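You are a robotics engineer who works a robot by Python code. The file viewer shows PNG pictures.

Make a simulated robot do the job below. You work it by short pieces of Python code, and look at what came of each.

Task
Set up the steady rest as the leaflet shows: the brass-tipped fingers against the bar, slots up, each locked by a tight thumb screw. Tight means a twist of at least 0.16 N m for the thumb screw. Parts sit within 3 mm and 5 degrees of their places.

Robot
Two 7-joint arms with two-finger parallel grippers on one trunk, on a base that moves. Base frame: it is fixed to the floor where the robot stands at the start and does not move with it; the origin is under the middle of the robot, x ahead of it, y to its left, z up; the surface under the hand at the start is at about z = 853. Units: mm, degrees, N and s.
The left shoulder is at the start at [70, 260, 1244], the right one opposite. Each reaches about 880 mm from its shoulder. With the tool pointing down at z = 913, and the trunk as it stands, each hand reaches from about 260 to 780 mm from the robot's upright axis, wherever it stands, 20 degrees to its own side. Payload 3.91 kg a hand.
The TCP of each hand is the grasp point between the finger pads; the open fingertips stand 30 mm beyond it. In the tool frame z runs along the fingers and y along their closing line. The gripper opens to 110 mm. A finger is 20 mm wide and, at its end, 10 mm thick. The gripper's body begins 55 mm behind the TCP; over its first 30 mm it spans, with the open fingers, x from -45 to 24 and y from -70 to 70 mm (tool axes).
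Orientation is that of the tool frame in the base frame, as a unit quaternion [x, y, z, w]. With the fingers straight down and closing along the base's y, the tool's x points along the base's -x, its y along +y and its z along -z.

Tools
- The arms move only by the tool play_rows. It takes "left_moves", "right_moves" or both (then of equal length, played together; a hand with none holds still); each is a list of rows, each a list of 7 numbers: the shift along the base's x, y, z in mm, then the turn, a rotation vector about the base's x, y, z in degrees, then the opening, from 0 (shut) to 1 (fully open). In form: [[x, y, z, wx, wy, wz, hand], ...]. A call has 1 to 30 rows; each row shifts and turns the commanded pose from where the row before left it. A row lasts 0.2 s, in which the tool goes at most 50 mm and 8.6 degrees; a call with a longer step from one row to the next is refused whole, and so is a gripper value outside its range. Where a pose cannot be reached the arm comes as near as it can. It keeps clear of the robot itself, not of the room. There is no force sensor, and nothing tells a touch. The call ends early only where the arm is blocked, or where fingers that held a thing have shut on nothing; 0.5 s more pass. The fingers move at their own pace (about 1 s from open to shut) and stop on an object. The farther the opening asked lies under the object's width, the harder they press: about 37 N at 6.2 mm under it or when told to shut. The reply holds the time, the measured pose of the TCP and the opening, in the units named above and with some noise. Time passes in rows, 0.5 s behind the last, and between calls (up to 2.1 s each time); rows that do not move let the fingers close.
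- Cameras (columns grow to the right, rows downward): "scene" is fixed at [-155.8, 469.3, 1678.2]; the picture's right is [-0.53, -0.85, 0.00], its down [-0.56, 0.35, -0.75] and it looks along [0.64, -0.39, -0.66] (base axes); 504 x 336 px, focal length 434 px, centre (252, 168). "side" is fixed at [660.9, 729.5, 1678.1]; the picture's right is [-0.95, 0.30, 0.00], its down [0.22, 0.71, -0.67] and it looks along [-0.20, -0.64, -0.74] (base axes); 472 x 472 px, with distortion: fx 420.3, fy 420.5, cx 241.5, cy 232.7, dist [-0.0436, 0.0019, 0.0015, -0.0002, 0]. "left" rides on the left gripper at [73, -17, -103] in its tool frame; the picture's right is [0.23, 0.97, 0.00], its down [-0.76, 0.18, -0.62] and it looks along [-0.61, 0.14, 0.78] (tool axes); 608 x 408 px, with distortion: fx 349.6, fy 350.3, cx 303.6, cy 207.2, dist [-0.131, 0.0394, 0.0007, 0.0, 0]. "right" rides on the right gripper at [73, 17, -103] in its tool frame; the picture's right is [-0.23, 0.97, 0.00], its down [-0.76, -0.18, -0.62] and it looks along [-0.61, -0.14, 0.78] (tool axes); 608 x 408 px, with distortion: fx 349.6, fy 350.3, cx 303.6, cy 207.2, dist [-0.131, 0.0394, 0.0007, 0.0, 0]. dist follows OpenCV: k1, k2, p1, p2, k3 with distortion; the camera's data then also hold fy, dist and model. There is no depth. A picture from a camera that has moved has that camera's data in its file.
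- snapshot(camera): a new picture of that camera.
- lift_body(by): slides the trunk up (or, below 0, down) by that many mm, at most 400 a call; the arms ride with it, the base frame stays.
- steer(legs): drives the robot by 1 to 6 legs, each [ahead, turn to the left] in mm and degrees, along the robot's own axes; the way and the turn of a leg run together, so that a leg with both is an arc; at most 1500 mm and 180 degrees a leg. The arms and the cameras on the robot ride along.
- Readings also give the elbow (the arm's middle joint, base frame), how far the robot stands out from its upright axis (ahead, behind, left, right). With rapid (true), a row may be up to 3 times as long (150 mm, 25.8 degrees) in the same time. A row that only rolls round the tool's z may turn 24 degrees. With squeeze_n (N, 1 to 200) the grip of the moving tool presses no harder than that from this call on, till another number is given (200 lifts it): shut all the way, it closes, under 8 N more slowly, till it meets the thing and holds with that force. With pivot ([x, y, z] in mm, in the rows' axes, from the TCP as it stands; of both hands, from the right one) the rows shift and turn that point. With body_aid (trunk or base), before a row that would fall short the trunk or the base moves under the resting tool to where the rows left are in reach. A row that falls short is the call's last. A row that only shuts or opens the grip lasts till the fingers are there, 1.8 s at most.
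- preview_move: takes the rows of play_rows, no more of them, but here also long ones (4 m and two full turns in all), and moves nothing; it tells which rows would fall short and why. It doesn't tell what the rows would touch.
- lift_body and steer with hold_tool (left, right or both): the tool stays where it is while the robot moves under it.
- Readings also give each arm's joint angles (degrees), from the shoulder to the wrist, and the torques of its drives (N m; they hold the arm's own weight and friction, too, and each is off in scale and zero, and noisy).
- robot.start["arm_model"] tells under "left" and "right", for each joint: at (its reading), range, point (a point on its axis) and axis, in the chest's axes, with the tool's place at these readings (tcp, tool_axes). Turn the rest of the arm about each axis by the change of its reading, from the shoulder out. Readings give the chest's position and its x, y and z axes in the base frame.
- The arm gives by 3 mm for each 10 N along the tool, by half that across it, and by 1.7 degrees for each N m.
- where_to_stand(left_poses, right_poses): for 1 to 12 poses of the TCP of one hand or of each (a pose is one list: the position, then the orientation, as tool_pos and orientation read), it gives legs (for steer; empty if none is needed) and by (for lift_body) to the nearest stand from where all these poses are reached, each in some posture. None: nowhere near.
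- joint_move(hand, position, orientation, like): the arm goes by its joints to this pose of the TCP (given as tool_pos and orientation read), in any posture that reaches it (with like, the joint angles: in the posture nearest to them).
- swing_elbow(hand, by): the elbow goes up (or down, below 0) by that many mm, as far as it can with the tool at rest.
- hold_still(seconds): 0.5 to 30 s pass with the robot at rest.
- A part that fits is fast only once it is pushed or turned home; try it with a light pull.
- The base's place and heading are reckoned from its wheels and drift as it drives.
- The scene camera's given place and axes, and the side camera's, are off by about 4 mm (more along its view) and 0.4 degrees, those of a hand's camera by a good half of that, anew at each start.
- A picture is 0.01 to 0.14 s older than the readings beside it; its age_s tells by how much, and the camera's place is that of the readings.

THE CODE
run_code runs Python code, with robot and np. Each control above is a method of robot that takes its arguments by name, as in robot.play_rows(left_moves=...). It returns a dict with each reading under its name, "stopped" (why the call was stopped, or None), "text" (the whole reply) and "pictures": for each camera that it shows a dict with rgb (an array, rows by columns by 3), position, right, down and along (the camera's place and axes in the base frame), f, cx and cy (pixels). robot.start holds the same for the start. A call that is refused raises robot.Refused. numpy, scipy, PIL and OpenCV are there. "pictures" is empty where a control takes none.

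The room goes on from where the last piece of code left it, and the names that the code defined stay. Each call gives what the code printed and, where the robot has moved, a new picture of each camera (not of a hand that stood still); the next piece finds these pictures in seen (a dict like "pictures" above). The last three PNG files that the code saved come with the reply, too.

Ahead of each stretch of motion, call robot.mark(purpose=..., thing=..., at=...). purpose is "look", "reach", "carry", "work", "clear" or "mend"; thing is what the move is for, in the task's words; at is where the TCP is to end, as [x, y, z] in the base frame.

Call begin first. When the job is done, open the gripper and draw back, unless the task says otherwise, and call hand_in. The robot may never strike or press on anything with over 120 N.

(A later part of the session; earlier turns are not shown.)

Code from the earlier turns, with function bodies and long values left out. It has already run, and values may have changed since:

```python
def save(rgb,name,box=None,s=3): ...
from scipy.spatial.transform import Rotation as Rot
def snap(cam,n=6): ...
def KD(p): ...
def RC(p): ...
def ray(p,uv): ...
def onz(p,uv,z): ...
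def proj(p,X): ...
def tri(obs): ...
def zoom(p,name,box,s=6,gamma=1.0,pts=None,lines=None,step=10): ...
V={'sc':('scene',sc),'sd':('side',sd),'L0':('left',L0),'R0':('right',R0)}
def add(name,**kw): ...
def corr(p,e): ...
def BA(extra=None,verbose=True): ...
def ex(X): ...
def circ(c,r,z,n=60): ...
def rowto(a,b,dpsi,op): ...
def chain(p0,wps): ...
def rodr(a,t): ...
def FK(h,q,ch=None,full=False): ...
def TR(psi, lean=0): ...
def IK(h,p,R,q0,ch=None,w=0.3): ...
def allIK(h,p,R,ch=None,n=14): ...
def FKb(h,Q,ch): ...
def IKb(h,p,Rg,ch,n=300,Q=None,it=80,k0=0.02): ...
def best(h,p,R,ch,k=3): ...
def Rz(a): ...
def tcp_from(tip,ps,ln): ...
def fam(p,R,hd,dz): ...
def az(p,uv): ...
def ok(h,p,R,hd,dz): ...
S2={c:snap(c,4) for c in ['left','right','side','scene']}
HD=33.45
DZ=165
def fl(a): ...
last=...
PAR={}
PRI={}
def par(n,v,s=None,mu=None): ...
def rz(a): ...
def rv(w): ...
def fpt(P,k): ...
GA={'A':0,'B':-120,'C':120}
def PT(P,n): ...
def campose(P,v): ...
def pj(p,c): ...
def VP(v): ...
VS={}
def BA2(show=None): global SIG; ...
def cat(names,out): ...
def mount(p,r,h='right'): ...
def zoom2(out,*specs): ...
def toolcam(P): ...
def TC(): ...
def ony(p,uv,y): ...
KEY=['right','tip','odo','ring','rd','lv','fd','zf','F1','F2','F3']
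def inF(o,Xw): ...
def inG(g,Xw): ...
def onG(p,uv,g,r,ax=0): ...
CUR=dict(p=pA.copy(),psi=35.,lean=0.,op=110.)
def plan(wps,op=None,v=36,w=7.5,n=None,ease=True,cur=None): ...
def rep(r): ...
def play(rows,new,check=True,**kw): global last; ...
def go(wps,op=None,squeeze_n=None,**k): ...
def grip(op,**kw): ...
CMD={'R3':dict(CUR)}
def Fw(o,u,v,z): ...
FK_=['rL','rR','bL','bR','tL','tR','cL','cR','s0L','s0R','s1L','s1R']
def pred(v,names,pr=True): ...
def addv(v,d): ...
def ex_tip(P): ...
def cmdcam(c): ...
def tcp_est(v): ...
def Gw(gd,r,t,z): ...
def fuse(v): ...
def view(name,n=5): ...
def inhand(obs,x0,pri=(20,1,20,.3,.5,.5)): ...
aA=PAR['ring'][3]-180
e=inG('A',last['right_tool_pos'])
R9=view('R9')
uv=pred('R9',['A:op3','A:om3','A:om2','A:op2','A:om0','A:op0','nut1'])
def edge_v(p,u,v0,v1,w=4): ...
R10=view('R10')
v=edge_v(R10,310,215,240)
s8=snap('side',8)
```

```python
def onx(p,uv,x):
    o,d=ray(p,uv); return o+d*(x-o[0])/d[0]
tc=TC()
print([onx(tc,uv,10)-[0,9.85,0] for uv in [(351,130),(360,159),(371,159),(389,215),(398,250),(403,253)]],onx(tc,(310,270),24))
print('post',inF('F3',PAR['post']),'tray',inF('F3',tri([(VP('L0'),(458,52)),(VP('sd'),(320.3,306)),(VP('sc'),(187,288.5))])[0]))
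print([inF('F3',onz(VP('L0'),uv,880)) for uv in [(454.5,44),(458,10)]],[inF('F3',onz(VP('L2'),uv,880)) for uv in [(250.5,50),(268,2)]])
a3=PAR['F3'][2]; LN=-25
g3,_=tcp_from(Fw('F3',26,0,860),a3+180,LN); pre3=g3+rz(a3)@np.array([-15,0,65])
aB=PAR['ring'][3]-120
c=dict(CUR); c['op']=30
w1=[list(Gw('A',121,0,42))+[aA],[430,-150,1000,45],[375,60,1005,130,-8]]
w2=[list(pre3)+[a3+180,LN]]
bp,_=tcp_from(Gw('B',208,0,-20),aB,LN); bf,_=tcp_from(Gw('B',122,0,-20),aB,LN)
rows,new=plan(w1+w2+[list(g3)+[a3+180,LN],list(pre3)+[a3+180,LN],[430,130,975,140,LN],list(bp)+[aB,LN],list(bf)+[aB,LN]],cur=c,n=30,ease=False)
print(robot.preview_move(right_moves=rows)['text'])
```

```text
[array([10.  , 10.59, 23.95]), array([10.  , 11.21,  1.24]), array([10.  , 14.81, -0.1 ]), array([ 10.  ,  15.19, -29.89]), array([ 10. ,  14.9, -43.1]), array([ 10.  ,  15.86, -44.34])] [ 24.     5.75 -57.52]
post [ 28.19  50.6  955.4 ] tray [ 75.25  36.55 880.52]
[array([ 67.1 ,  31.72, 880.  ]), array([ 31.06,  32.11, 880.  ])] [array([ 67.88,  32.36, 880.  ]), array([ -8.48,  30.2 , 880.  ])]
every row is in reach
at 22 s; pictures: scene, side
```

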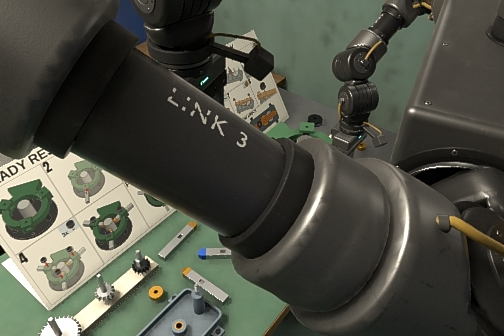

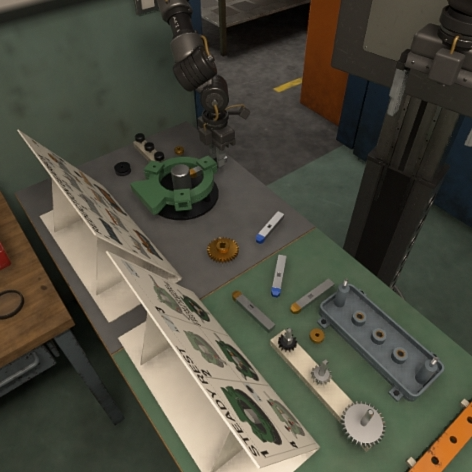

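```python
robot.mark(purpose='clear',thing='first brass-tipped finger',at=fl(Gw('A',121,0,42)))
grip(28)
R11=view('R11')
robot.mark(purpose='reach',thing='second brass-tipped finger',at=fl(g3))
ra,na=plan([list(Gw('A',121.5,0,44))+[aA]],n=2)
rb,nb=plan([[432,-160,1000,42],[375,60,1003,130,-8]]+w2,cur=na,w=8)
print(len(ra)+len(rb))
play(ra+rb,nb)
R12=view('R12')
uv=pred('R12',['F3:'+k for k in FK_]+['post','b2a','b2b','nut2'])
```

```text
t 23.4 cmd [ 447.65 -203.6   940.5 ] 21.0 err [-1.05  1.5   0.2 ] [-0.02  0.11  0.11] open 27.6 chest z 1407.6 stop None
   q [66.5, 71.2, -116.8, 125.4, -50.5, -32.6, 146.6] tq [8.85, 6.86, 3.65, 3.23, 0.19, 0.16, -0.06]
26
t 29.3 cmd [286.71 244.66 952.19] 200.9 err [ 0.79 -0.16 -0.49] [-0.18  0.2  -0.05] open 27.6 chest z 1407.7 stop None
   q [76.2, -23.3, -125.2, 94.0, -80.0, -32.6, 47.7] tq [16.08, -1.09, 5.2, 0.65, -0.36, -0.28, -0.02]
{'F3:rL': (301.7, 167.2), 'F3:rR': (334.8, 160.6), 'F3:bL': (304.2, 163.9), 'F3:bR': (335.0, 157.8), 'F3:s0L': (288.5, 59.4), 'F3:s0R': (304.1, 55.7), 'F3:s1L': (283.9, 37.4), 'F3:s1R': (299.5, 33.5), 'post': (154.5, 146.0), 'b2a': (545.8, 36.4), 'b2b': (520.8, 65.4)}
at 29 s; pictures: scene, right, side
```

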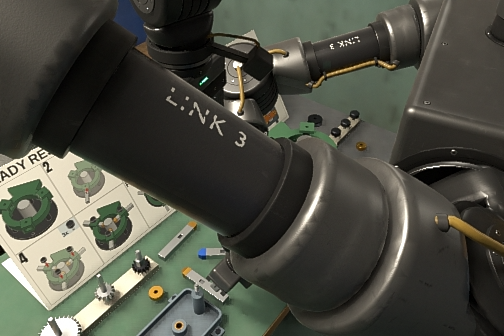

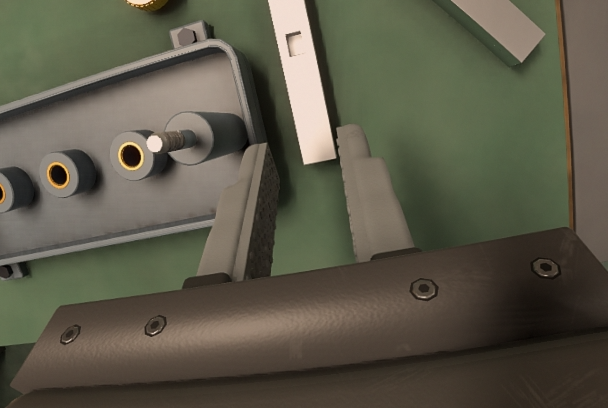

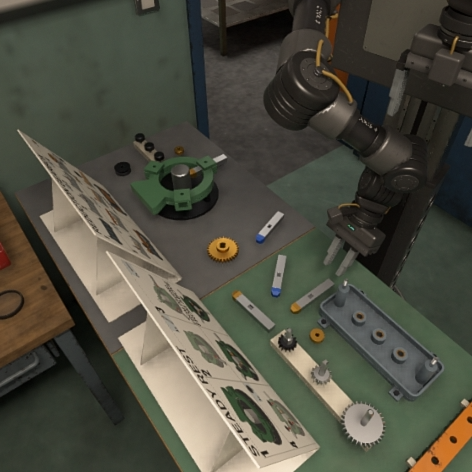

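```python
zoom2('a.png',(R12,(270,20,350,175),8,.8,dict(pts=uv)),(R12,(495,15,560,85),8,.8,dict(pts=uv)))
zoom2('b.png',(R12,(135,105,265,175),8,.8,dict(pts=uv)))
uv=pred('R11',['A:h','nut1','s1'])
zoom2('c.png',(R11,(250,80,360,280),6,.6,dict(pts=uv)),(R11,(35,180,105,240),8,.6,dict(pts=uv)))
```

```text
{'A:h': (322.6, 254.6), 'nut1': (61.5, 212.5), 's1': (131.2, 312.9)}
at 29 s; pictures: a.png, b.png, c.png
```

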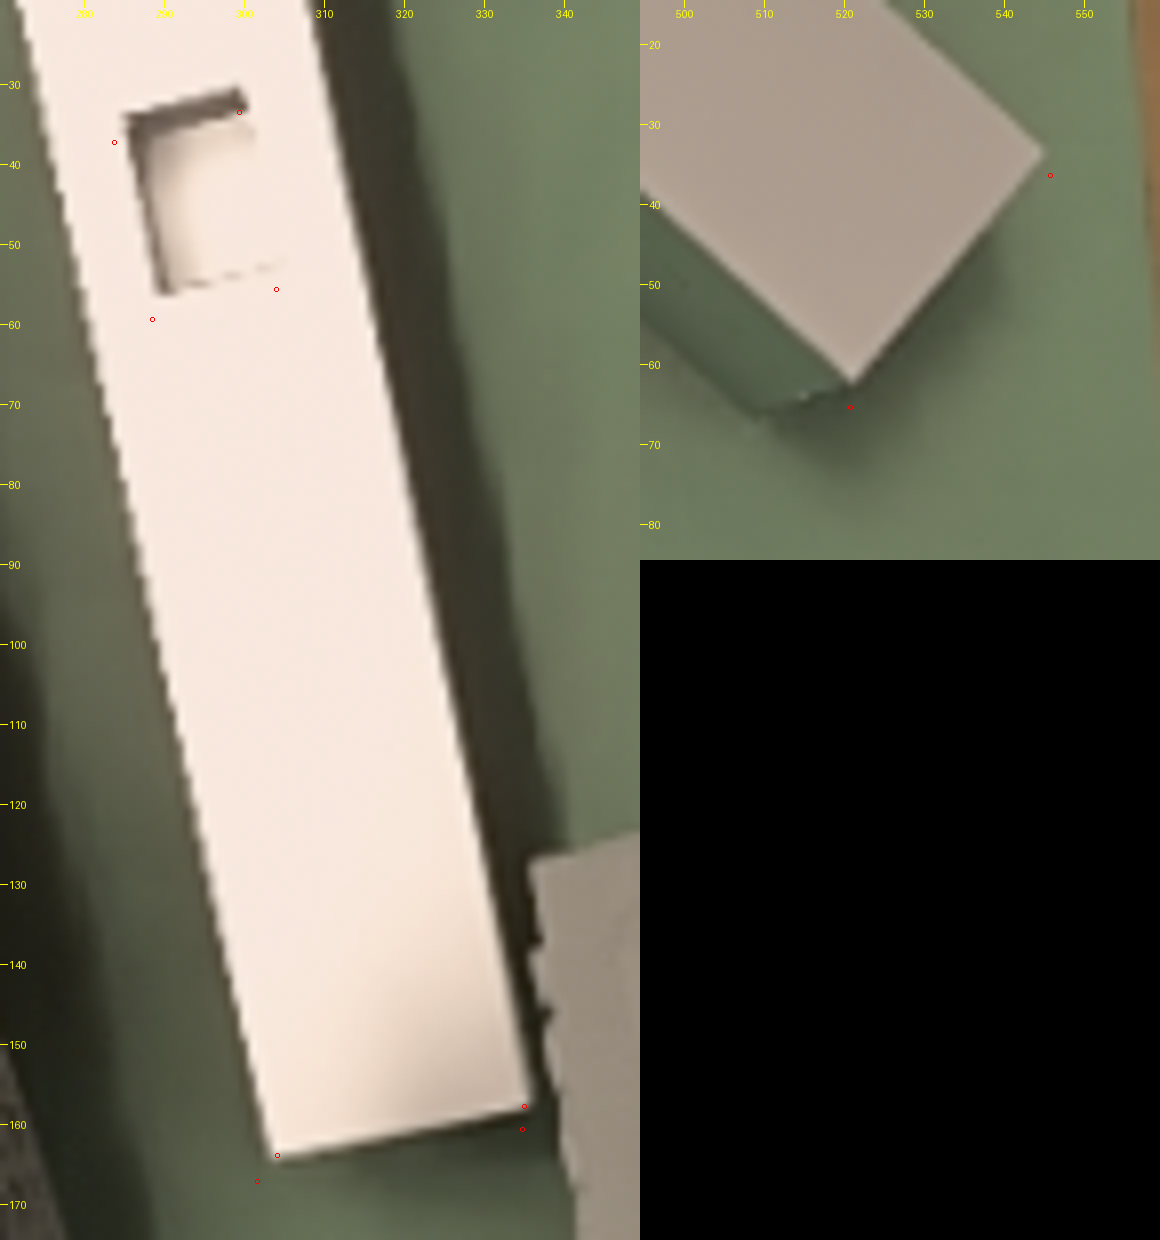

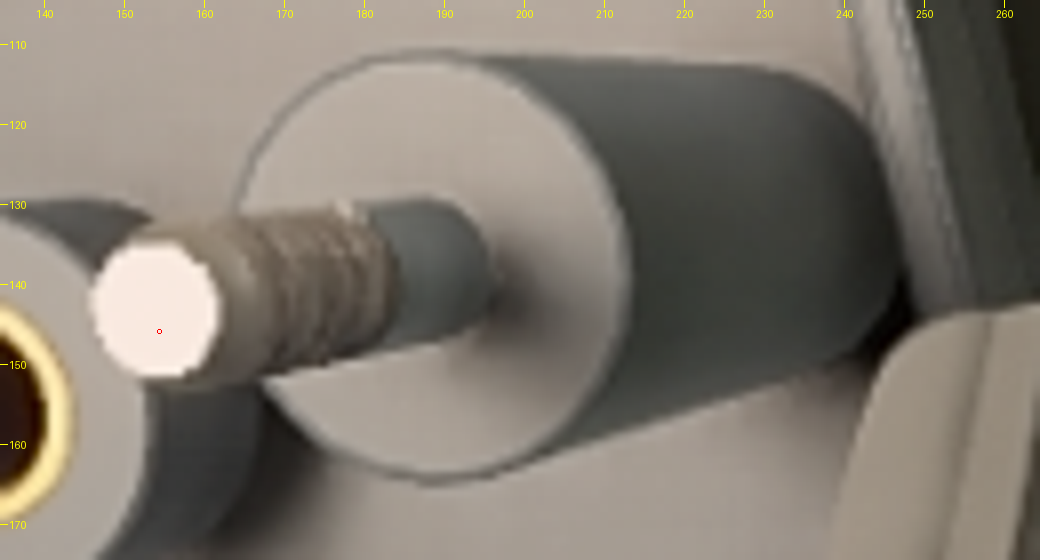

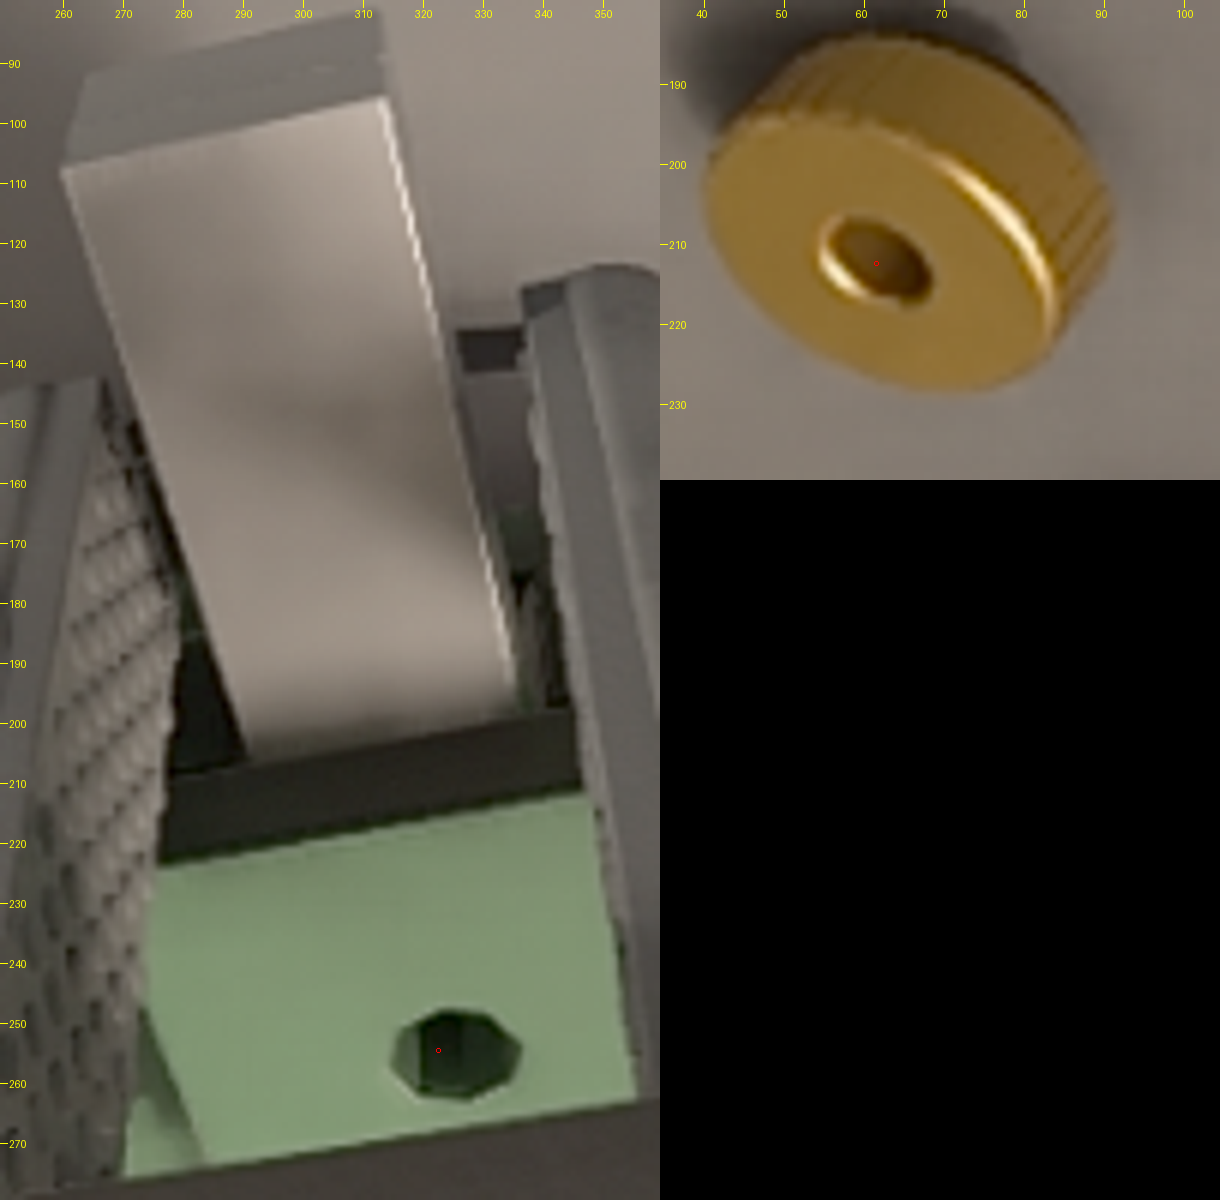

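```python
addv('R12',{'F3:rL':(303.3,164.8),'F3:rR':(336.2,157.9),'F3:s1L':(284.7,33.9),'F3:s1R':(299.8,30.1),'F3:s0L':(289.1,56.5),'b2a':(545.4,33.4),'b2b':(521.2,62.6),'post':(154,143)})
addv('R11',{'A:h':(325.6,255.2),'nut1':(61.3,212)})
BA2(KEY+['vR11','vR12'])
pe,Re=tcp_est('R12'); print('offset',pe-CUR['p'])
print('post',inF('F3',PAR['post']),[inF('F3',onz(VP('R12'),uv,880)) for uv in [(257,141),(248,106)]],inF('F3',onz(VP('R12'),(264,130),854)))
```

```text
chi2 295 dof 360
  out L1 A:om3 [-0.95 -0.34]
  out R3 B:op1 [-0.19  0.9 ]
right [-0.97 -0.89 -0.17 -0.05  0.08 -0.06] +- [0.18 0.46 0.67 0.07 0.06 0.05]
tip [ 9.83  1.14 29.09] +- [0.08 0.13 0.65]
odo [-0.58 -0.2   0.28] +- [0.58 0.77 0.06]
ring [ 559.73 -160.32  935.17  200.87] +- [0.39 0.26 0.82 0.07]
rd [ 81.98  63.47 104.45  20.47  12.95] +- [0.13 0.1  0.14 0.06 0.23]
lv [ 9.6  26.94 36.01] +- [0.13 0.19 0.19]
fd [  9.99  15.65 117.17 106.61  61.76  74.29   4.48] +- [0.05 0.56 0.22 0.27 0.17 0.18 0.06]
zf [869.95] +- [0.88]
F1 [491.65 -52.81  20.82] +- [0.32 0.24 0.09]
F2 [462.83 318.02 -64.38] +- [0.49 0.51 0.17]
F3 [289.31 244.6   21.18] +- [0.38 0.42 0.12]
vR11 [ 0.52 -0.63 -0.52 -0.01 -0.01  0.02] +- [0.31 0.28 0.31 0.05 0.06 0.05]
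vR12 [-0.34 -0.02 -0.05 -0.01  0.04 -0.03] +- [0.36 0.36 0.31 0.06 0.06 0.05]
offset [ 0.06  0.16 -0.57]
post [ 28.27  51.07 956.02] [array([ 19.51,  31.49, 880.  ]), array([ 39.42,  31.87, 880.  ])] [ 24.96  31.58 854.  ]
at 29 s; pictures: none, as the robot has not moved
```

```python
a3=PAR['F3'][2]
g3,_=tcp_from(Fw('F3',28,-0.1,860.3),a3+180,LN)
robot.mark(purpose='reach',thing='second brass-tipped finger',at=fl(g3))
go([list(g3)+[a3+180,LN]],v=20)
grip(0)
R13=view('R13')
aB=PAR['ring'][3]-120
bf,_=tcp_from(Gw('B',122,0,-20),aB,LN)
robot.mark(purpose='carry',thing='second brass-tipped finger',at=fl(bf))
go([list(g3+rz(a3)@np.array([-3,-2,35]))+[a3+180,LN],list(g3+rz(a3)@np.array([8,-45,80]))+[a3+172,LN]],v=25)
R14=view('R14')
zoom2('a.png',(R13,(240,0,380,240),5,.8,{}),(R14,(240,0,380,240),5,.8,{}))
```

```text
t 30.7 cmd [303.64 250.04 887.49] 201.2 err [ 0.56 -0.24 -1.49] [ 0.04 -0.15  0.08] open 27.6 chest z 1407.3 stop None
   q [66.0, -18.8, -125.4, 81.3, -73.2, -40.8, 31.2] tq [17.13, -3.26, 5.46, 1.61, -0.26, -0.34, 0.0]
t 31.5 cmd [303.64 250.04 887.49] 201.2 err [ 0.96 -0.14 -1.49] [-0.07 -0.17  0.06] open 19.9 chest z 1410.2 stop None
   q [66.0, -18.8, -125.4, 81.2, -73.2, -40.8, 31.2] tq [16.09, -4.2, 5.69, 1.04, -0.15, -0.09, -0.11]
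t 33.3 cmd [327.35 210.97 967.49] 193.2 err [ 1.35  0.93 -0.59] [ 0.15  0.02 -0.09] open 19.9 chest z 1410.3 stop None
   q [81.2, -18.9, -127.0, 101.6, -79.4, -29.8, 57.6] tq [18.6, -0.41, 5.22, 0.26, -1.04, -0.37, -0.01]
at 33 s; pictures: scene, right, side, a.png
```

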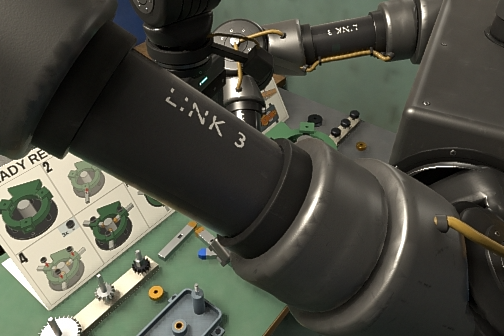

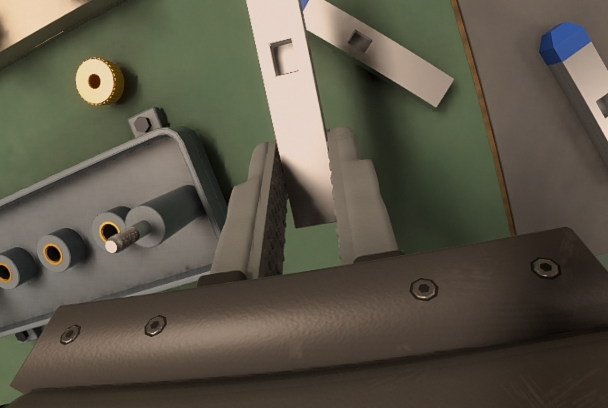

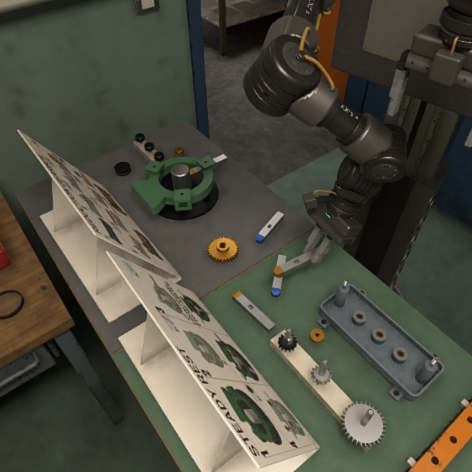

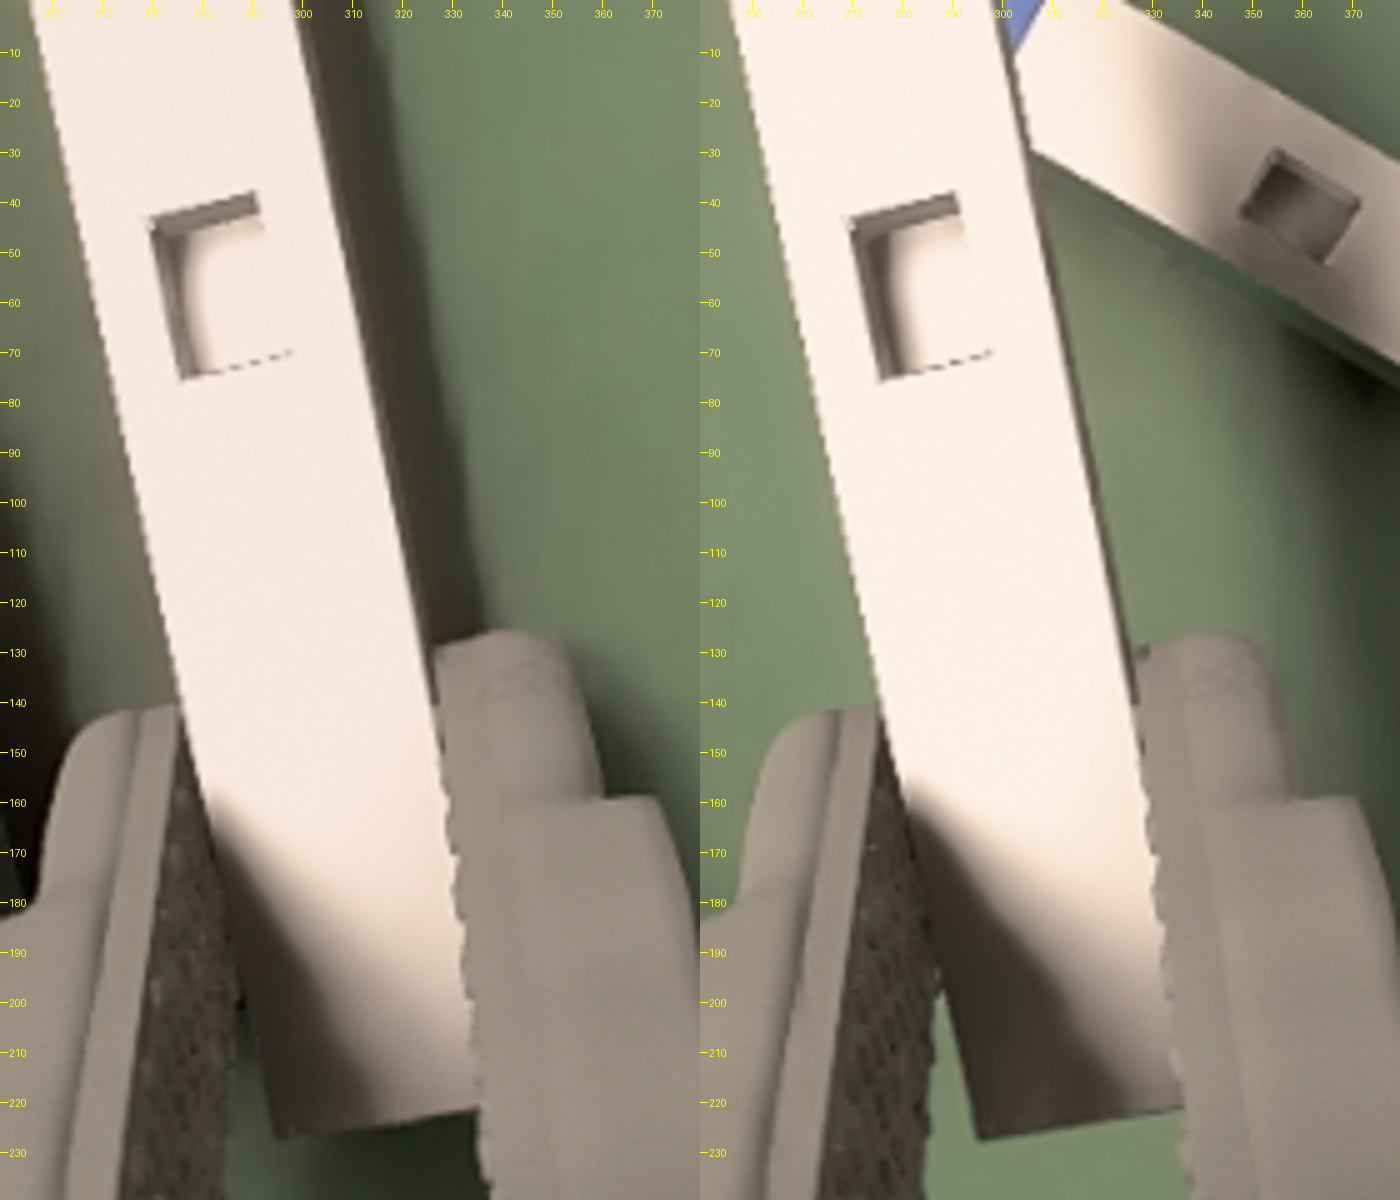

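```python
V['R2']=('right',S2['right'])
t1=tri([(VP('R2'),(98,229.5)),(VP('sd'),(17.5,129))]); t2=tri([(VP('R2'),(434.5,225.5)),(VP('sd'),(107,251))]); print(t1,t2)
b1=onz(VP('R2'),(135,66),854); b2=onz(VP('R2'),(378,56),854); b3=onz(VP('R2'),(407,57.5),854); print(b1,b2,b3)
nL=np.cross(b2-b1,t1[0]-b1); nL/=np.linalg.norm(nL); nL*=np.sign(nL[2]); print(nL,(t2[0]-b1)@nL,(b3-b1)@nL)
def leafclear(p,R):
    pts=[(x,y,z) for x in(-45,24) for y in(-70,70) for z in(-55,-100)]+[(73+a,17+b,-103+c) for a in(-20,25) for b in(-22,22) for c in(-30,12)]
    return min((p+R@np.array(x)-b1)@nL for x in pts)
pe,Re=tcp_est('R13')
x0=Re.T@(Fw('F3',0,0,PAR['zf'][0])-pe); B=TR(a3+180,LN).T@rz(a3); print(x0)
H=inhand({'s1L':(268.7,43.2),'s1R':(290.8,37.3),'s0L':(275.2,75.8),'s0R':(298,70),'rL':(294.8,227.5)},np.r_[x0,0,0,0,B.ravel()],(.7,.5,.7,.15,.15,.3))
def place(H,gd,rear,t=0,dz=0):
    Rf=rz(PAR['ring'][3]+GA[gd]+180); Rt=Rf@H[1].T
    return Gw(gd,rear,t,-10.4+dz)-Rt@H[0],Rt
p_,R_=place(H,'B',235); print(p_,np.degrees(Rot.from_matrix(R_@TR(aB,LN).T).as_rotvec()),leafclear(p_,R_))
p_,R_=tcp_from(Gw('C',208,0,-23),PAR['ring'][3]-60,0); print('C',leafclear(p_,R_))
p_,R_=tcp_from(Fw('F2',27,0,856),PAR['F2'][2],0); print('F2',leafclear(p_,R_),inF('F2',tri([(VP('L0'),(479.5,162)),(VP('sd'),(288.3,329)),(VP('sc'),(137,250.3))])[0]))
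```

```text
(array([ 916.17, -207.44, 1120.12]), [0.5, 0.5]) (array([ 745.21,  227.42, 1121.33]), [1.1, 1.1])
[ 780.48 -265.99  854.  ] [623.42 129.72 854.  ] [607.09 177.79 854.  ]
[-0.81 -0.32  0.49] -0.7381151450906007 -2.2335231811411616
[-22.42  -0.43   7.77]
inhand [-21.39  -0.02   7.93  -0.03   0.02   0.16] [0.11 0.12 0.26 0.15 0.15 0.13] res [-0.22 -0.04  0.17  0.25  0.21 -0.34 -0.26  0.19  0.06  0.02]
[594.49  55.86 941.  ] [0.03 0.04 0.16] 23.303664912404287
C 62.3452986136622
F2 46.58344863644647 [-50.01   8.7  937.37]
at 33 s; pictures: none, as the robot has not moved
```

```python
pB,_=place(H,'B',235.5,dz=0.7); aB=PAR['ring'][3]-120+0.1
rows,new=plan([[470,135,968,135,LN],list(pB)+[aB,LN]],w=7.8)
play(rows,new)
R15=view('R15')
uv=pred('R15',['gear','F2:tL','F2:tR','F2:s0L','F2:s1L','F2:rL','F2:rR','b2a','b2b'])
def fpos(v,H,gd):
    pe,Re=tcp_est(v); return inG(gd,pe+Re@H[0]),inG(gd,pe+Re@(H[0]+H[1]@[124.7,0,0]))
print(fpos('R15',H,'B'))
s8=snap('side',6); zoom(s8,'a.png',(145,170,225,250),12,.7,step=5)
```

```text
t 37.0 cmd [594.57  56.36 941.7 ] 81.0 err [-0.47 -0.66 -0.5 ] [ 0.18 -0.04  0.31] open 19.9 chest z 1409.4 stop None
   q [78.9, 10.0, -126.0, 56.6, -77.1, 11.4, 91.1] tq [25.93, 2.07, 3.55, -1.5, -1.13, 0.0, -0.06]
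{'gear': (485.6, 140.8), 'F2:tL': (504.1, 362.5), 'F2:tR': (529.1, 344.1), 'F2:s0L': (557.5, 404.7), 'F2:s1L': (547.3, 394.4)}
(array([235.62,   0.11, -10.49]), array([110.92,  -0.59, -11.01]))
at 37 s; pictures: scene, right, side, a.png
```

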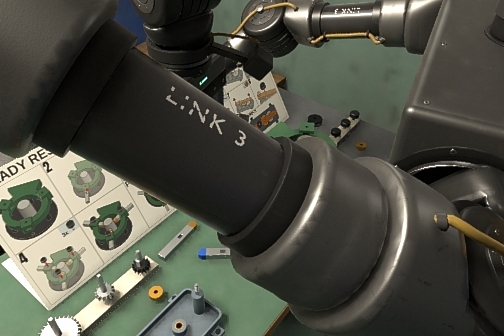

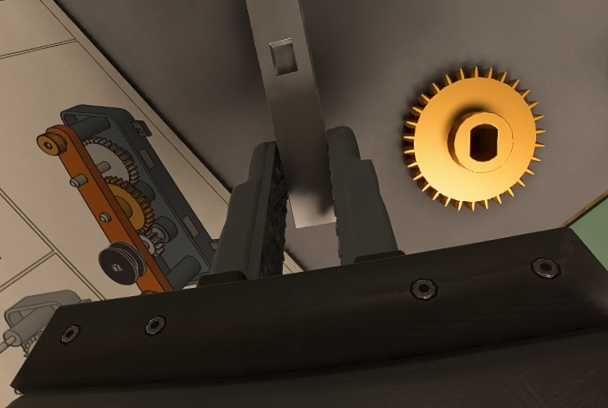

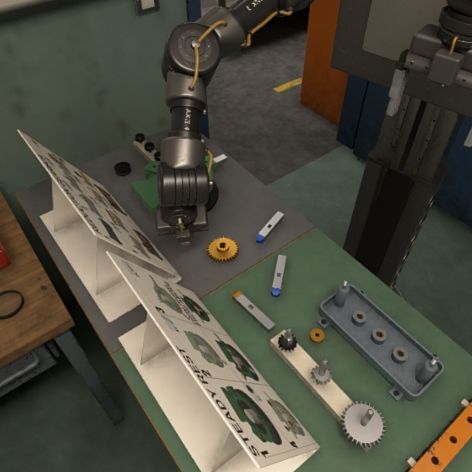

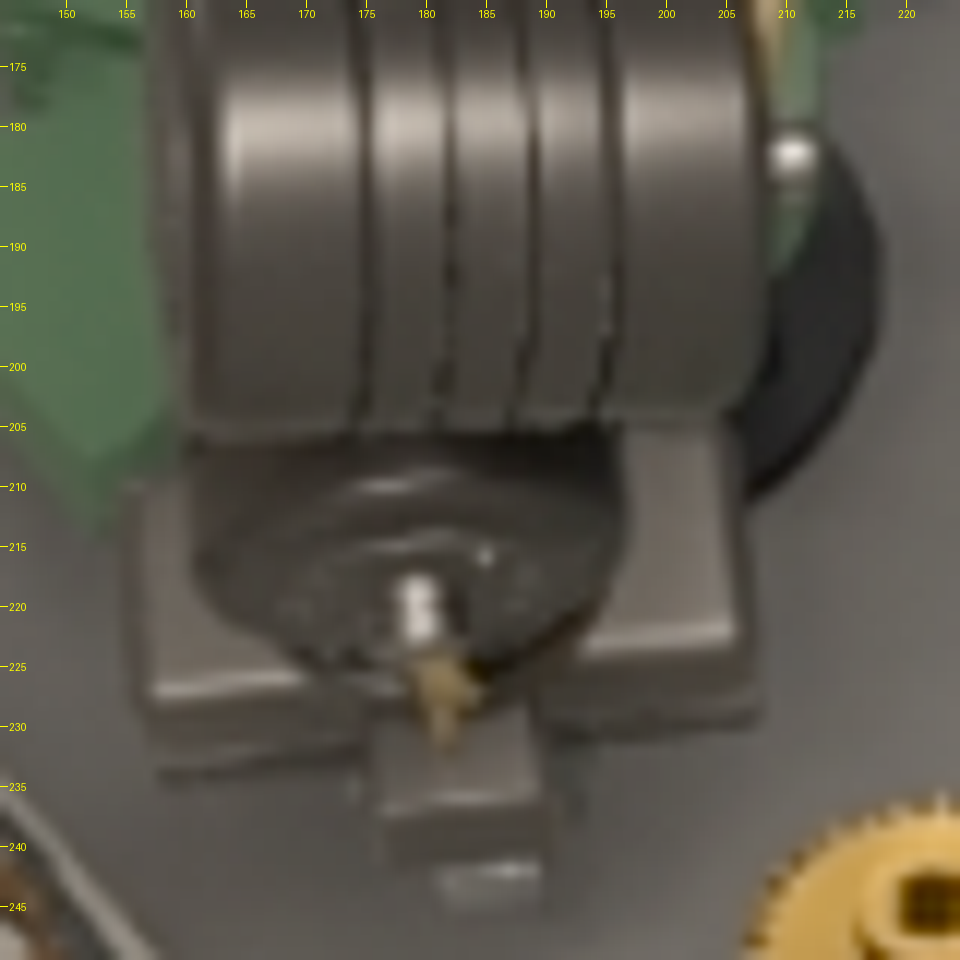

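```python
zoom2('a.png',(R15,(455,110,515,175),12,.7,dict(pts=uv,step=5)),(R15,(255,25,315,90),12,.6))
uv14=pred('R14',['post','nut2','b2a','b2b'])
zoom2('b.png',(R14,(80,65,115,100),10,.8,dict(pts=uv14,step=5)),(R14,(95,230,130,265),10,.8,dict(pts=uv14,step=5)),(R14,(425,70,465,115),10,.8,dict(pts=uv14,step=5)))
```

```text
{'post': (112.2, 249.1), 'nut2': (94.7, 84.0), 'b2a': (453.6, 81.4), 'b2b': (435.5, 110.4)}
at 37 s; pictures: a.png, b.png
```

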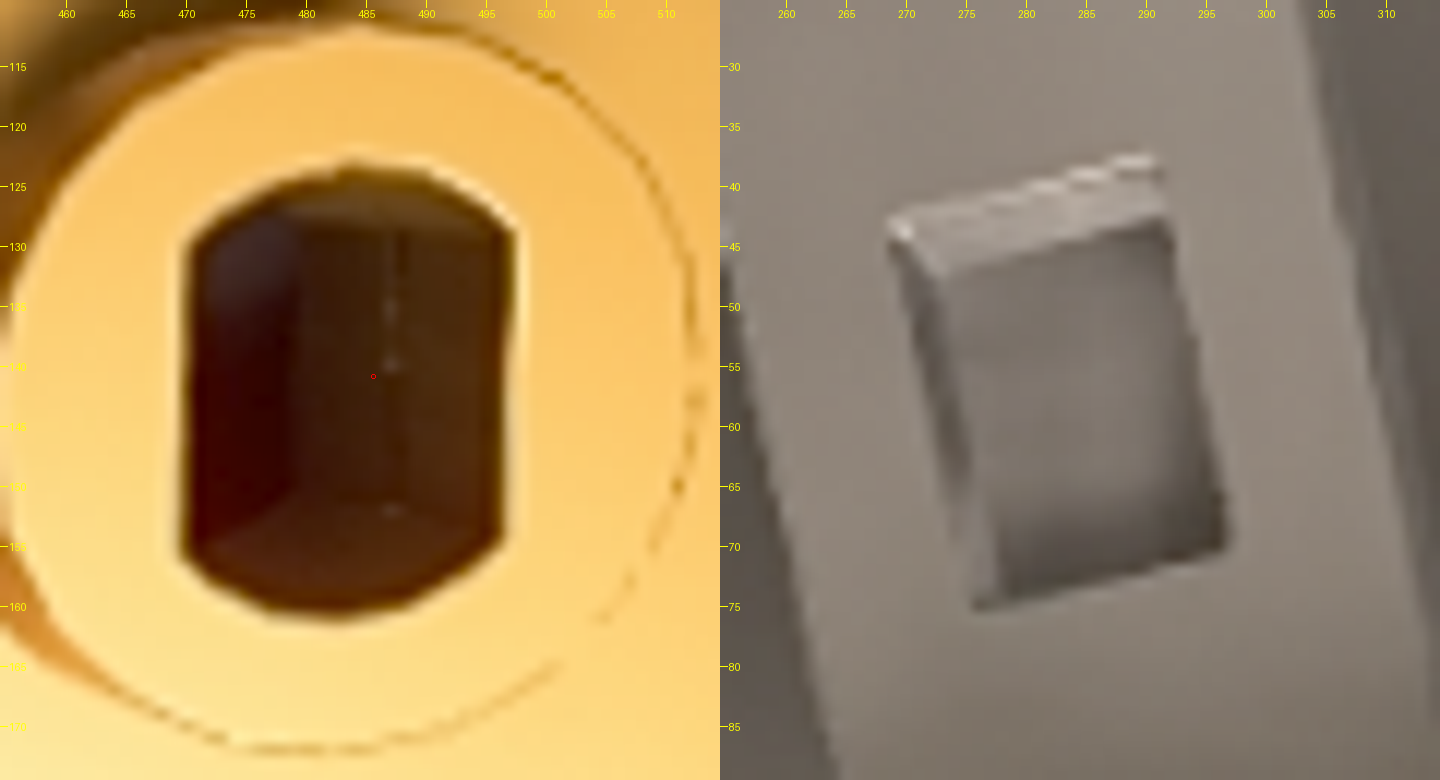

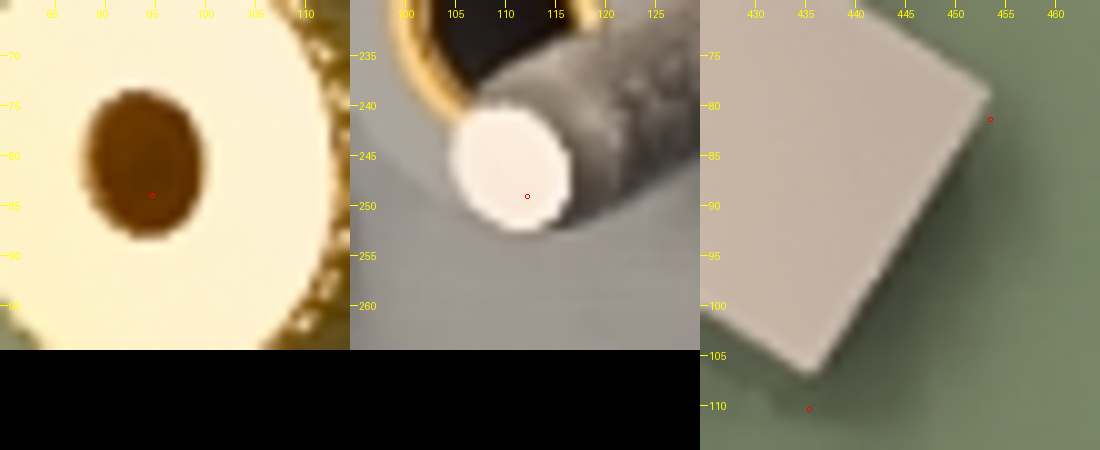

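```python
addv('R15',{'gear':(483.4,142.1)}); addv('R14',{'post':(110.5,246.2),'nut2':(93.7,80.8),'b2a':(453.8,78.6),'b2b':(435.4,107.4)})
for v in VS:
    VS[v]=[.6,.6,.6,.07,.07,.07]
    if 'v'+v in PAR: PRI['v'+v]=(np.zeros(6),np.array(VS[v]))
_fuse=fuse
def fuse(v):
    d=_fuse(v); VS[v]=[.6,.6,.6,.07,.07,.07]; return d
BA2(['right','tip','ring','rd','zf','F2','vR12','vR14','vR15'])
H=inhand({'s1L':(268.5,42.8),'s1R':(290.8,37.3),'s0L':(275.2,75.8),'s0R':(297.6,70.4),'rL':(294.8,227.5)},np.r_[x0,0,0,0,B.ravel()],(.7,.5,.7,.15,.15,.3))
print(fpos('R15',H,'B'))
for v in ['R3','R4','R6','R7','R11','R12','R14','R15']:
    pe,Re=tcp_est(v); print(v,pe-CMD[v]['p'],np.degrees(Rot.from_matrix(Re@TR(CMD[v]['psi'],CMD[v]['lean']).T).as_rotvec()))
```

```text
chi2 292 dof 370
  out L1 A:om3 [-0.96 -0.34]
  out R3 B:op1 [-0.2   0.91]
right [-0.96 -0.97 -0.   -0.03  0.08 -0.07] +- [0.18 0.43 0.63 0.07 0.06 0.05]
tip [ 9.82  1.1  29.1 ] +- [0.08 0.13 0.61]
ring [ 560.09 -160.38  935.01  200.85] +- [0.4  0.31 0.78 0.07]
rd [ 82.02  63.49 104.48  20.47  12.95] +- [0.13 0.11 0.15 0.06 0.23]
zf [869.76] +- [0.83]
F2 [463.43 318.28 -64.41] +- [0.49 0.5  0.17]
vR12 [ 0.04  0.22  0.08 -0.01  0.01 -0.04] +- [0.39 0.4  0.34 0.06 0.06 0.06]
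vR14 [-0.98 -0.05 -0.39 -0.    0.05  0.03] +- [0.39 0.39 0.36 0.06 0.06 0.05]
vR15 [-0.57 -0.14  0.18 -0.    0.03  0.01] +- [0.43 0.4  0.57 0.07 0.07 0.07]
inhand [-21.5   -0.07   8.08  -0.02   0.04   0.17] [0.11 0.12 0.26 0.15 0.15 0.13] res [-0.17  0.33  0.05  0.21  0.08 -0.33  0.03 -0.22 -0.03  0.1 ]
(array([235.4 ,   1.14, -10.34]), array([110.71,   0.37, -10.79]))
R3 [ 0.77  0.42 -0.09] [0.31 0.18 0.03]
R4 [-0.3  -0.75 -0.99] [-0.02 -0.02 -0.06]
R6 [-0.9   0.12 -0.98] [0.08 0.13 0.08]
R7 [0.99 1.32 0.89] [0.32 0.4  0.36]
R11 [ 0.5   0.66 -0.4 ] [-0.04  0.07  0.03]
R12 [ 0.48  0.42 -0.46] [-0.22  0.2  -0.01]
R14 [ 0.24  1.1  -0.07] [0.05 0.09 0.02]
R15 [-0.69 -0.09 -0.69] [ 0.23 -0.11  0.39]
at 37 s; pictures: none, as the robot has not moved
```

```python
def Gd(gd,r,t,z): return rz(PAR['ring'][3]+GA[gd])@np.array([r,t,z],float)
p0=CUR['p']+Gd('B',0,-.8,.2); aB2=CUR['psi']-.25
robot.mark(purpose='work',thing='second brass-tipped finger',at=fl(p0+Gd('B',-86,0,0)))
go([list(p0+Gd('B',-7,0,0))+[aB2,LN],list(p0+Gd('B',-27,0,0))+[aB2,LN]],v=6)
e=np.array(last['right_tool_pos'])-CUR['p']
if np.linalg.norm(e)<3.5:
    ra,na=plan([list(p0+Gd('B',-75,0,0))+[aB2,LN]],v=10,ease=False); rb,nb=plan([list(p0+Gd('B',-87.3,0,0))+[aB2,LN]],v=4,cur=na,ease=False)
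    play(ra+rb,nb)
R16=view('R16')
uv=pred('R16',['B:h','B:op0','B:om0','B:ip0','B:im0','B:op3','B:om3','gear'])
print(fpos('R16',H,'B'))
zoom(R16,'a.png',(200,0,380,240),5,.6,pts=uv)
```

```text
t 38.4 cmd [591.07  29.57 941.9 ] 80.7 err [ 0.43  0.03 -0.5 ] [-0.05  0.29  0.07] open 19.9 chest z 1409.1 stop None
   q [80.0, 14.3, -126.5, 63.9, -75.7, 9.8, 94.2] tq [24.77, 1.94, 4.13, -1.65, -0.99, 0.26, -0.05]
t 40.7 cmd [581.48 -29.96 941.9 ] 80.7 err [ 0.92  0.56 -0.7 ] [0.19 0.17 0.01] open 19.9 chest z 1408.3 stop None
   q [80.7, 24.1, -125.2, 77.6, -74.8, 3.2, 98.1] tq [22.9, 2.81, 3.51, -0.76, -1.89, 0.03, -0.07]
{'B:h': (280.8, 52.7), 'B:op0': (349.3, 102.6), 'B:om0': (241.3, 126.6), 'B:im0': (215.4, 15.8), 'B:op3': (346.5, 106.3), 'B:om3': (261.4, 125.0), 'gear': (497.5, 286.8)}
(array([149.63,  -0.88,  -9.8 ]), array([ 24.93,  -0.43, -10.09]))
at 41 s; pictures: scene, right, side, a.png
```

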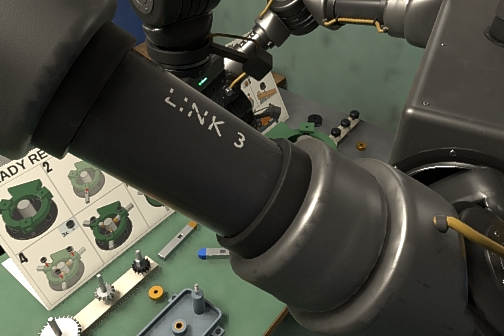

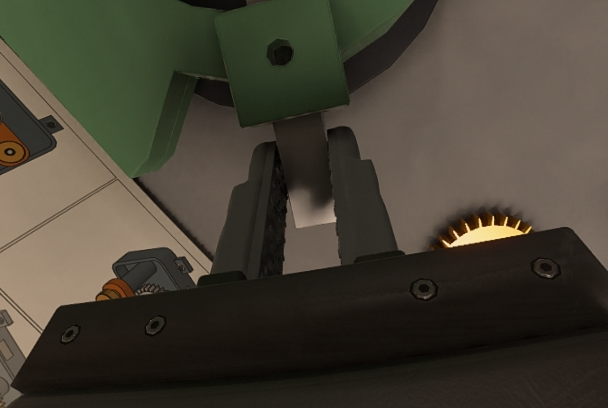

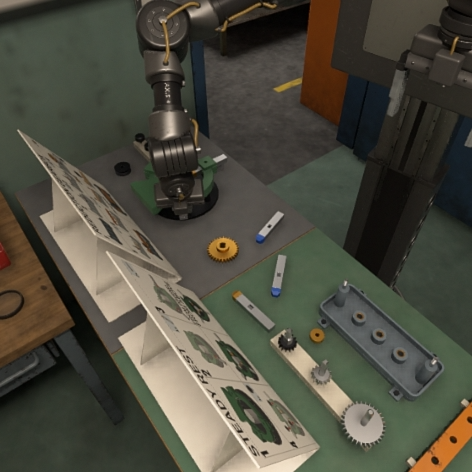

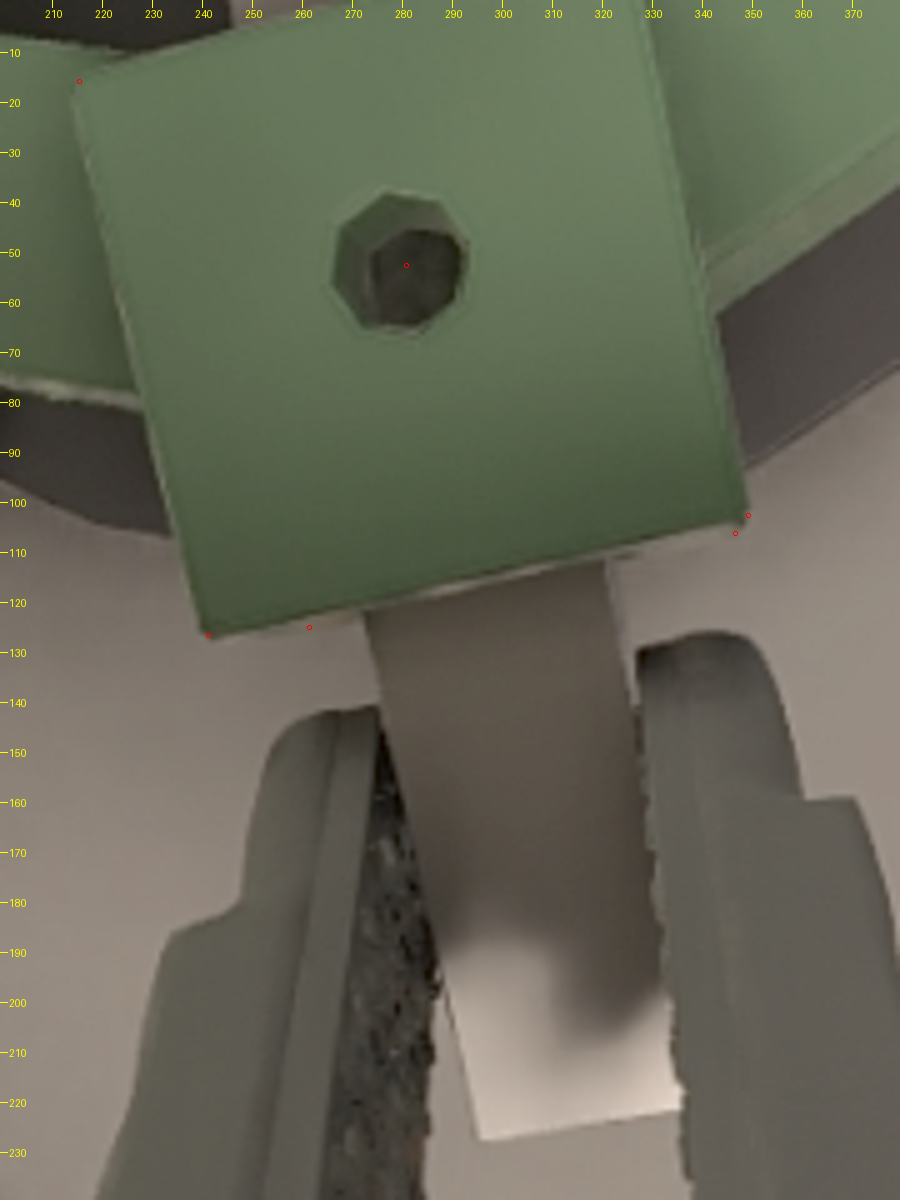

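```python
addv('R16',{'B:h':(279.6,52.2),'B:op0':(349.6,102.5),'B:om0':(240,127.6),'B:im0':(213.5,16.5)})
a2=PAR['F2'][2]; aC=PAR['ring'][3]-60
up=list(CUR['p']+Gd('B',18,0,35))+[CUR['psi'],LN]
for name,p2,pc in [('rev',a2+180,aC-180),('nor',a2+360,aC)]:
    w=[up,list(Fw('F2',40,-20,975))+[p2,0],list(Fw('F2',27,0,886.5))+[p2,0],list(Fw('F2',35,0,950))+[p2,0],[560,20,1000,p2-70,0],[670,-240,995,pc+15,0],list(Gw('C',208,0,25))+[pc,0],list(Gw('C',208,0,6))+[pc,0],list(Gw('C',121,0,6))+[pc,0],list(Gw('C',121,0,45))+[pc,0]]
    rows=[];c=dict(CUR)
    for x in w:
        r_,c=plan([x],n=3,ease=False,cur=c); rows+=r_
    print(name,robot.preview_move(right_moves=rows)['text'])
    for x in w[6:]: print('  ',fam(np.array(x[:3]),TR(*x[3:]),HD,DZ))
```

```text
rev every row is in reach
   (array([ 56.31,  65.12, -75.41,  59.76, -69.05,  -3.55, 154.79]), np.float64(14.949249033778628))
   (array([ 52.18,  63.03, -70.66,  55.99, -68.44,  -5.07, 151.72]), np.float64(15.555610578926888))
   (array([ 40.55,  66.04, -58.85,  80.99, -71.7 , -15.32, 169.73]), np.float64(12.298534655262088))
   (array([  91.16,   67.59, -129.74,   90.87,  -51.33,   -0.09, -172.  ]), np.float64(-1.0))
nor every row is in reach
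   (array([  70.43,   65.62, -102.09,   63.53,  -59.5 ,    5.58,  -17.09]), np.float64(24.496218478398077))
   (array([  67.92,   63.94, -102.36,   60.83,  -56.98,    6.51,  -17.5 ]), np.float64(27.023162011696662))
   (array([  66.86,   67.91, -100.75,   84.31,  -57.07,   -5.42,   -1.76]), np.float64(26.929949747386004))
   (array([  75.13,   70.48, -104.84,   89.29,  -61.07,   -4.57,    0.89]), np.float64(22.93021440716374))
at 41 s; pictures: scene, side
```

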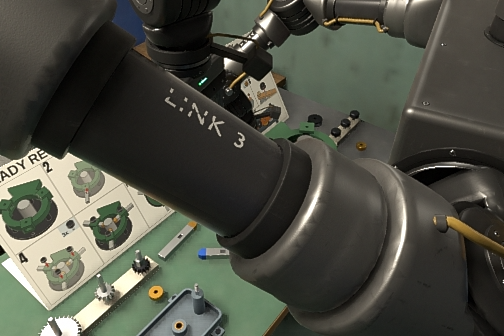

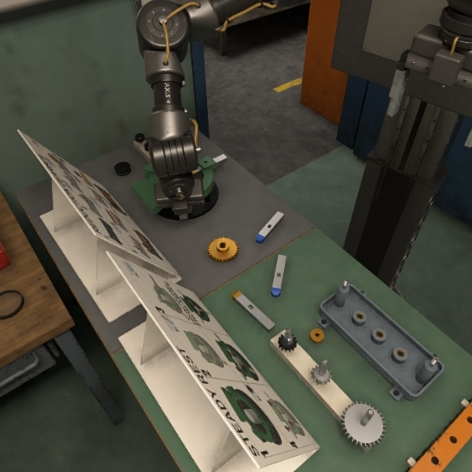

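```python
def sweep(rows,c=None):
    c=c or CUR; p=c['p'].copy(); R=TR(c['psi'],c['lean']); out=[]
    for r_ in rows: p=p+r_[:3]; R=rv(np.array(r_[3:6]))@R; out.append((p,R))
    return out
robot.mark(purpose='clear',thing='second brass-tipped finger',at=fl(up[:3]))
grip(30)
R17=view('R17')
g2=Fw('F2',27,0,886.5)
robot.mark(purpose='reach',thing='third brass-tipped finger',at=fl(g2))
ra,na=plan([list(CUR['p']+Gd('B',20,0,32))+[CUR['psi'],LN]],n=2)
rb,nb=plan([[540,110,1000,175,-14],list(Fw('F2',40,0,972))+[a2+340,-2],list(Fw('F2',27,0,938))+[a2+360,0]],cur=na,n=28)
print(min(leafclear(p,R) for p,R in sweep(ra+rb)),max(np.linalg.norm(r_[3:6]) for r_ in rb))
play(ra+rb,nb)
R18=view('R18')
uv=pred('R18',['F2:'+k for k in FK_]+['wood','wood2','b2a','b2b'])
zoom2('a.png',(R18,(250,45,340,160),8,.7,dict(pts=uv)),(R18,(280,150,370,265),8,.7,dict(pts=uv)))
zoom(R17,'b.png',(200,0,380,240),5,.6,pts=pred('R17',['B:h','B:op0','B:om0','B:im0']))
```

```text
t 41.6 cmd [581.48 -29.96 941.9 ] 80.7 err [-0.18  0.06 -0.9 ] [0.19 0.17 0.01] open 29.7 chest z 1408.3 stop None
   q [80.7, 24.3, -125.2, 77.7, -74.7, 3.1, 98.0] tq [22.23, 2.07, 4.14, -0.93, -0.78, 0.24, -0.06]
65.22604767325173 8.0122546256489
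t 48.1 cmd [475.09 293.92 938.  ] 295.6 err [-0.39  0.38 -0.6 ] [0.32 0.07 0.3 ] open 29.7 chest z 1408.7 stop None
   q [81.2, -9.5, -128.6, 56.3, -53.4, 11.9, -99.6] tq [23.96, 0.64, 4.76, -2.03, 0.34, 0.06, -0.01]
{'F2:rL': (314.0, 62.9), 'F2:rR': (273.8, 72.2), 'F2:bL': (313.3, 54.6), 'F2:bR': (276.0, 63.3), 'F2:tL': (349.9, 237.9), 'F2:tR': (320.7, 242.7), 'F2:cL': (347.6, 226.4), 'F2:cR': (317.7, 231.5), 'F2:s0L': (326.7, 171.1), 'F2:s0R': (311.6, 174.0), 'F2:s1L': (330.6, 188.4), 'F2:s1R': (316.0, 191.1), 'wood': (250.1, 29.5), 'wood2': (342.2, 14.3), 'b2a': (144.1, 283.8), 'b2b': (120.6, 272.1)}
{'B:h': (281.3, 57.4), 'B:op0': (349.7, 107.3), 'B:om0': (241.9, 131.3), 'B:im0': (215.8, 20.6)}
at 48 s; pictures: scene, right, side, a.png, b.png
```

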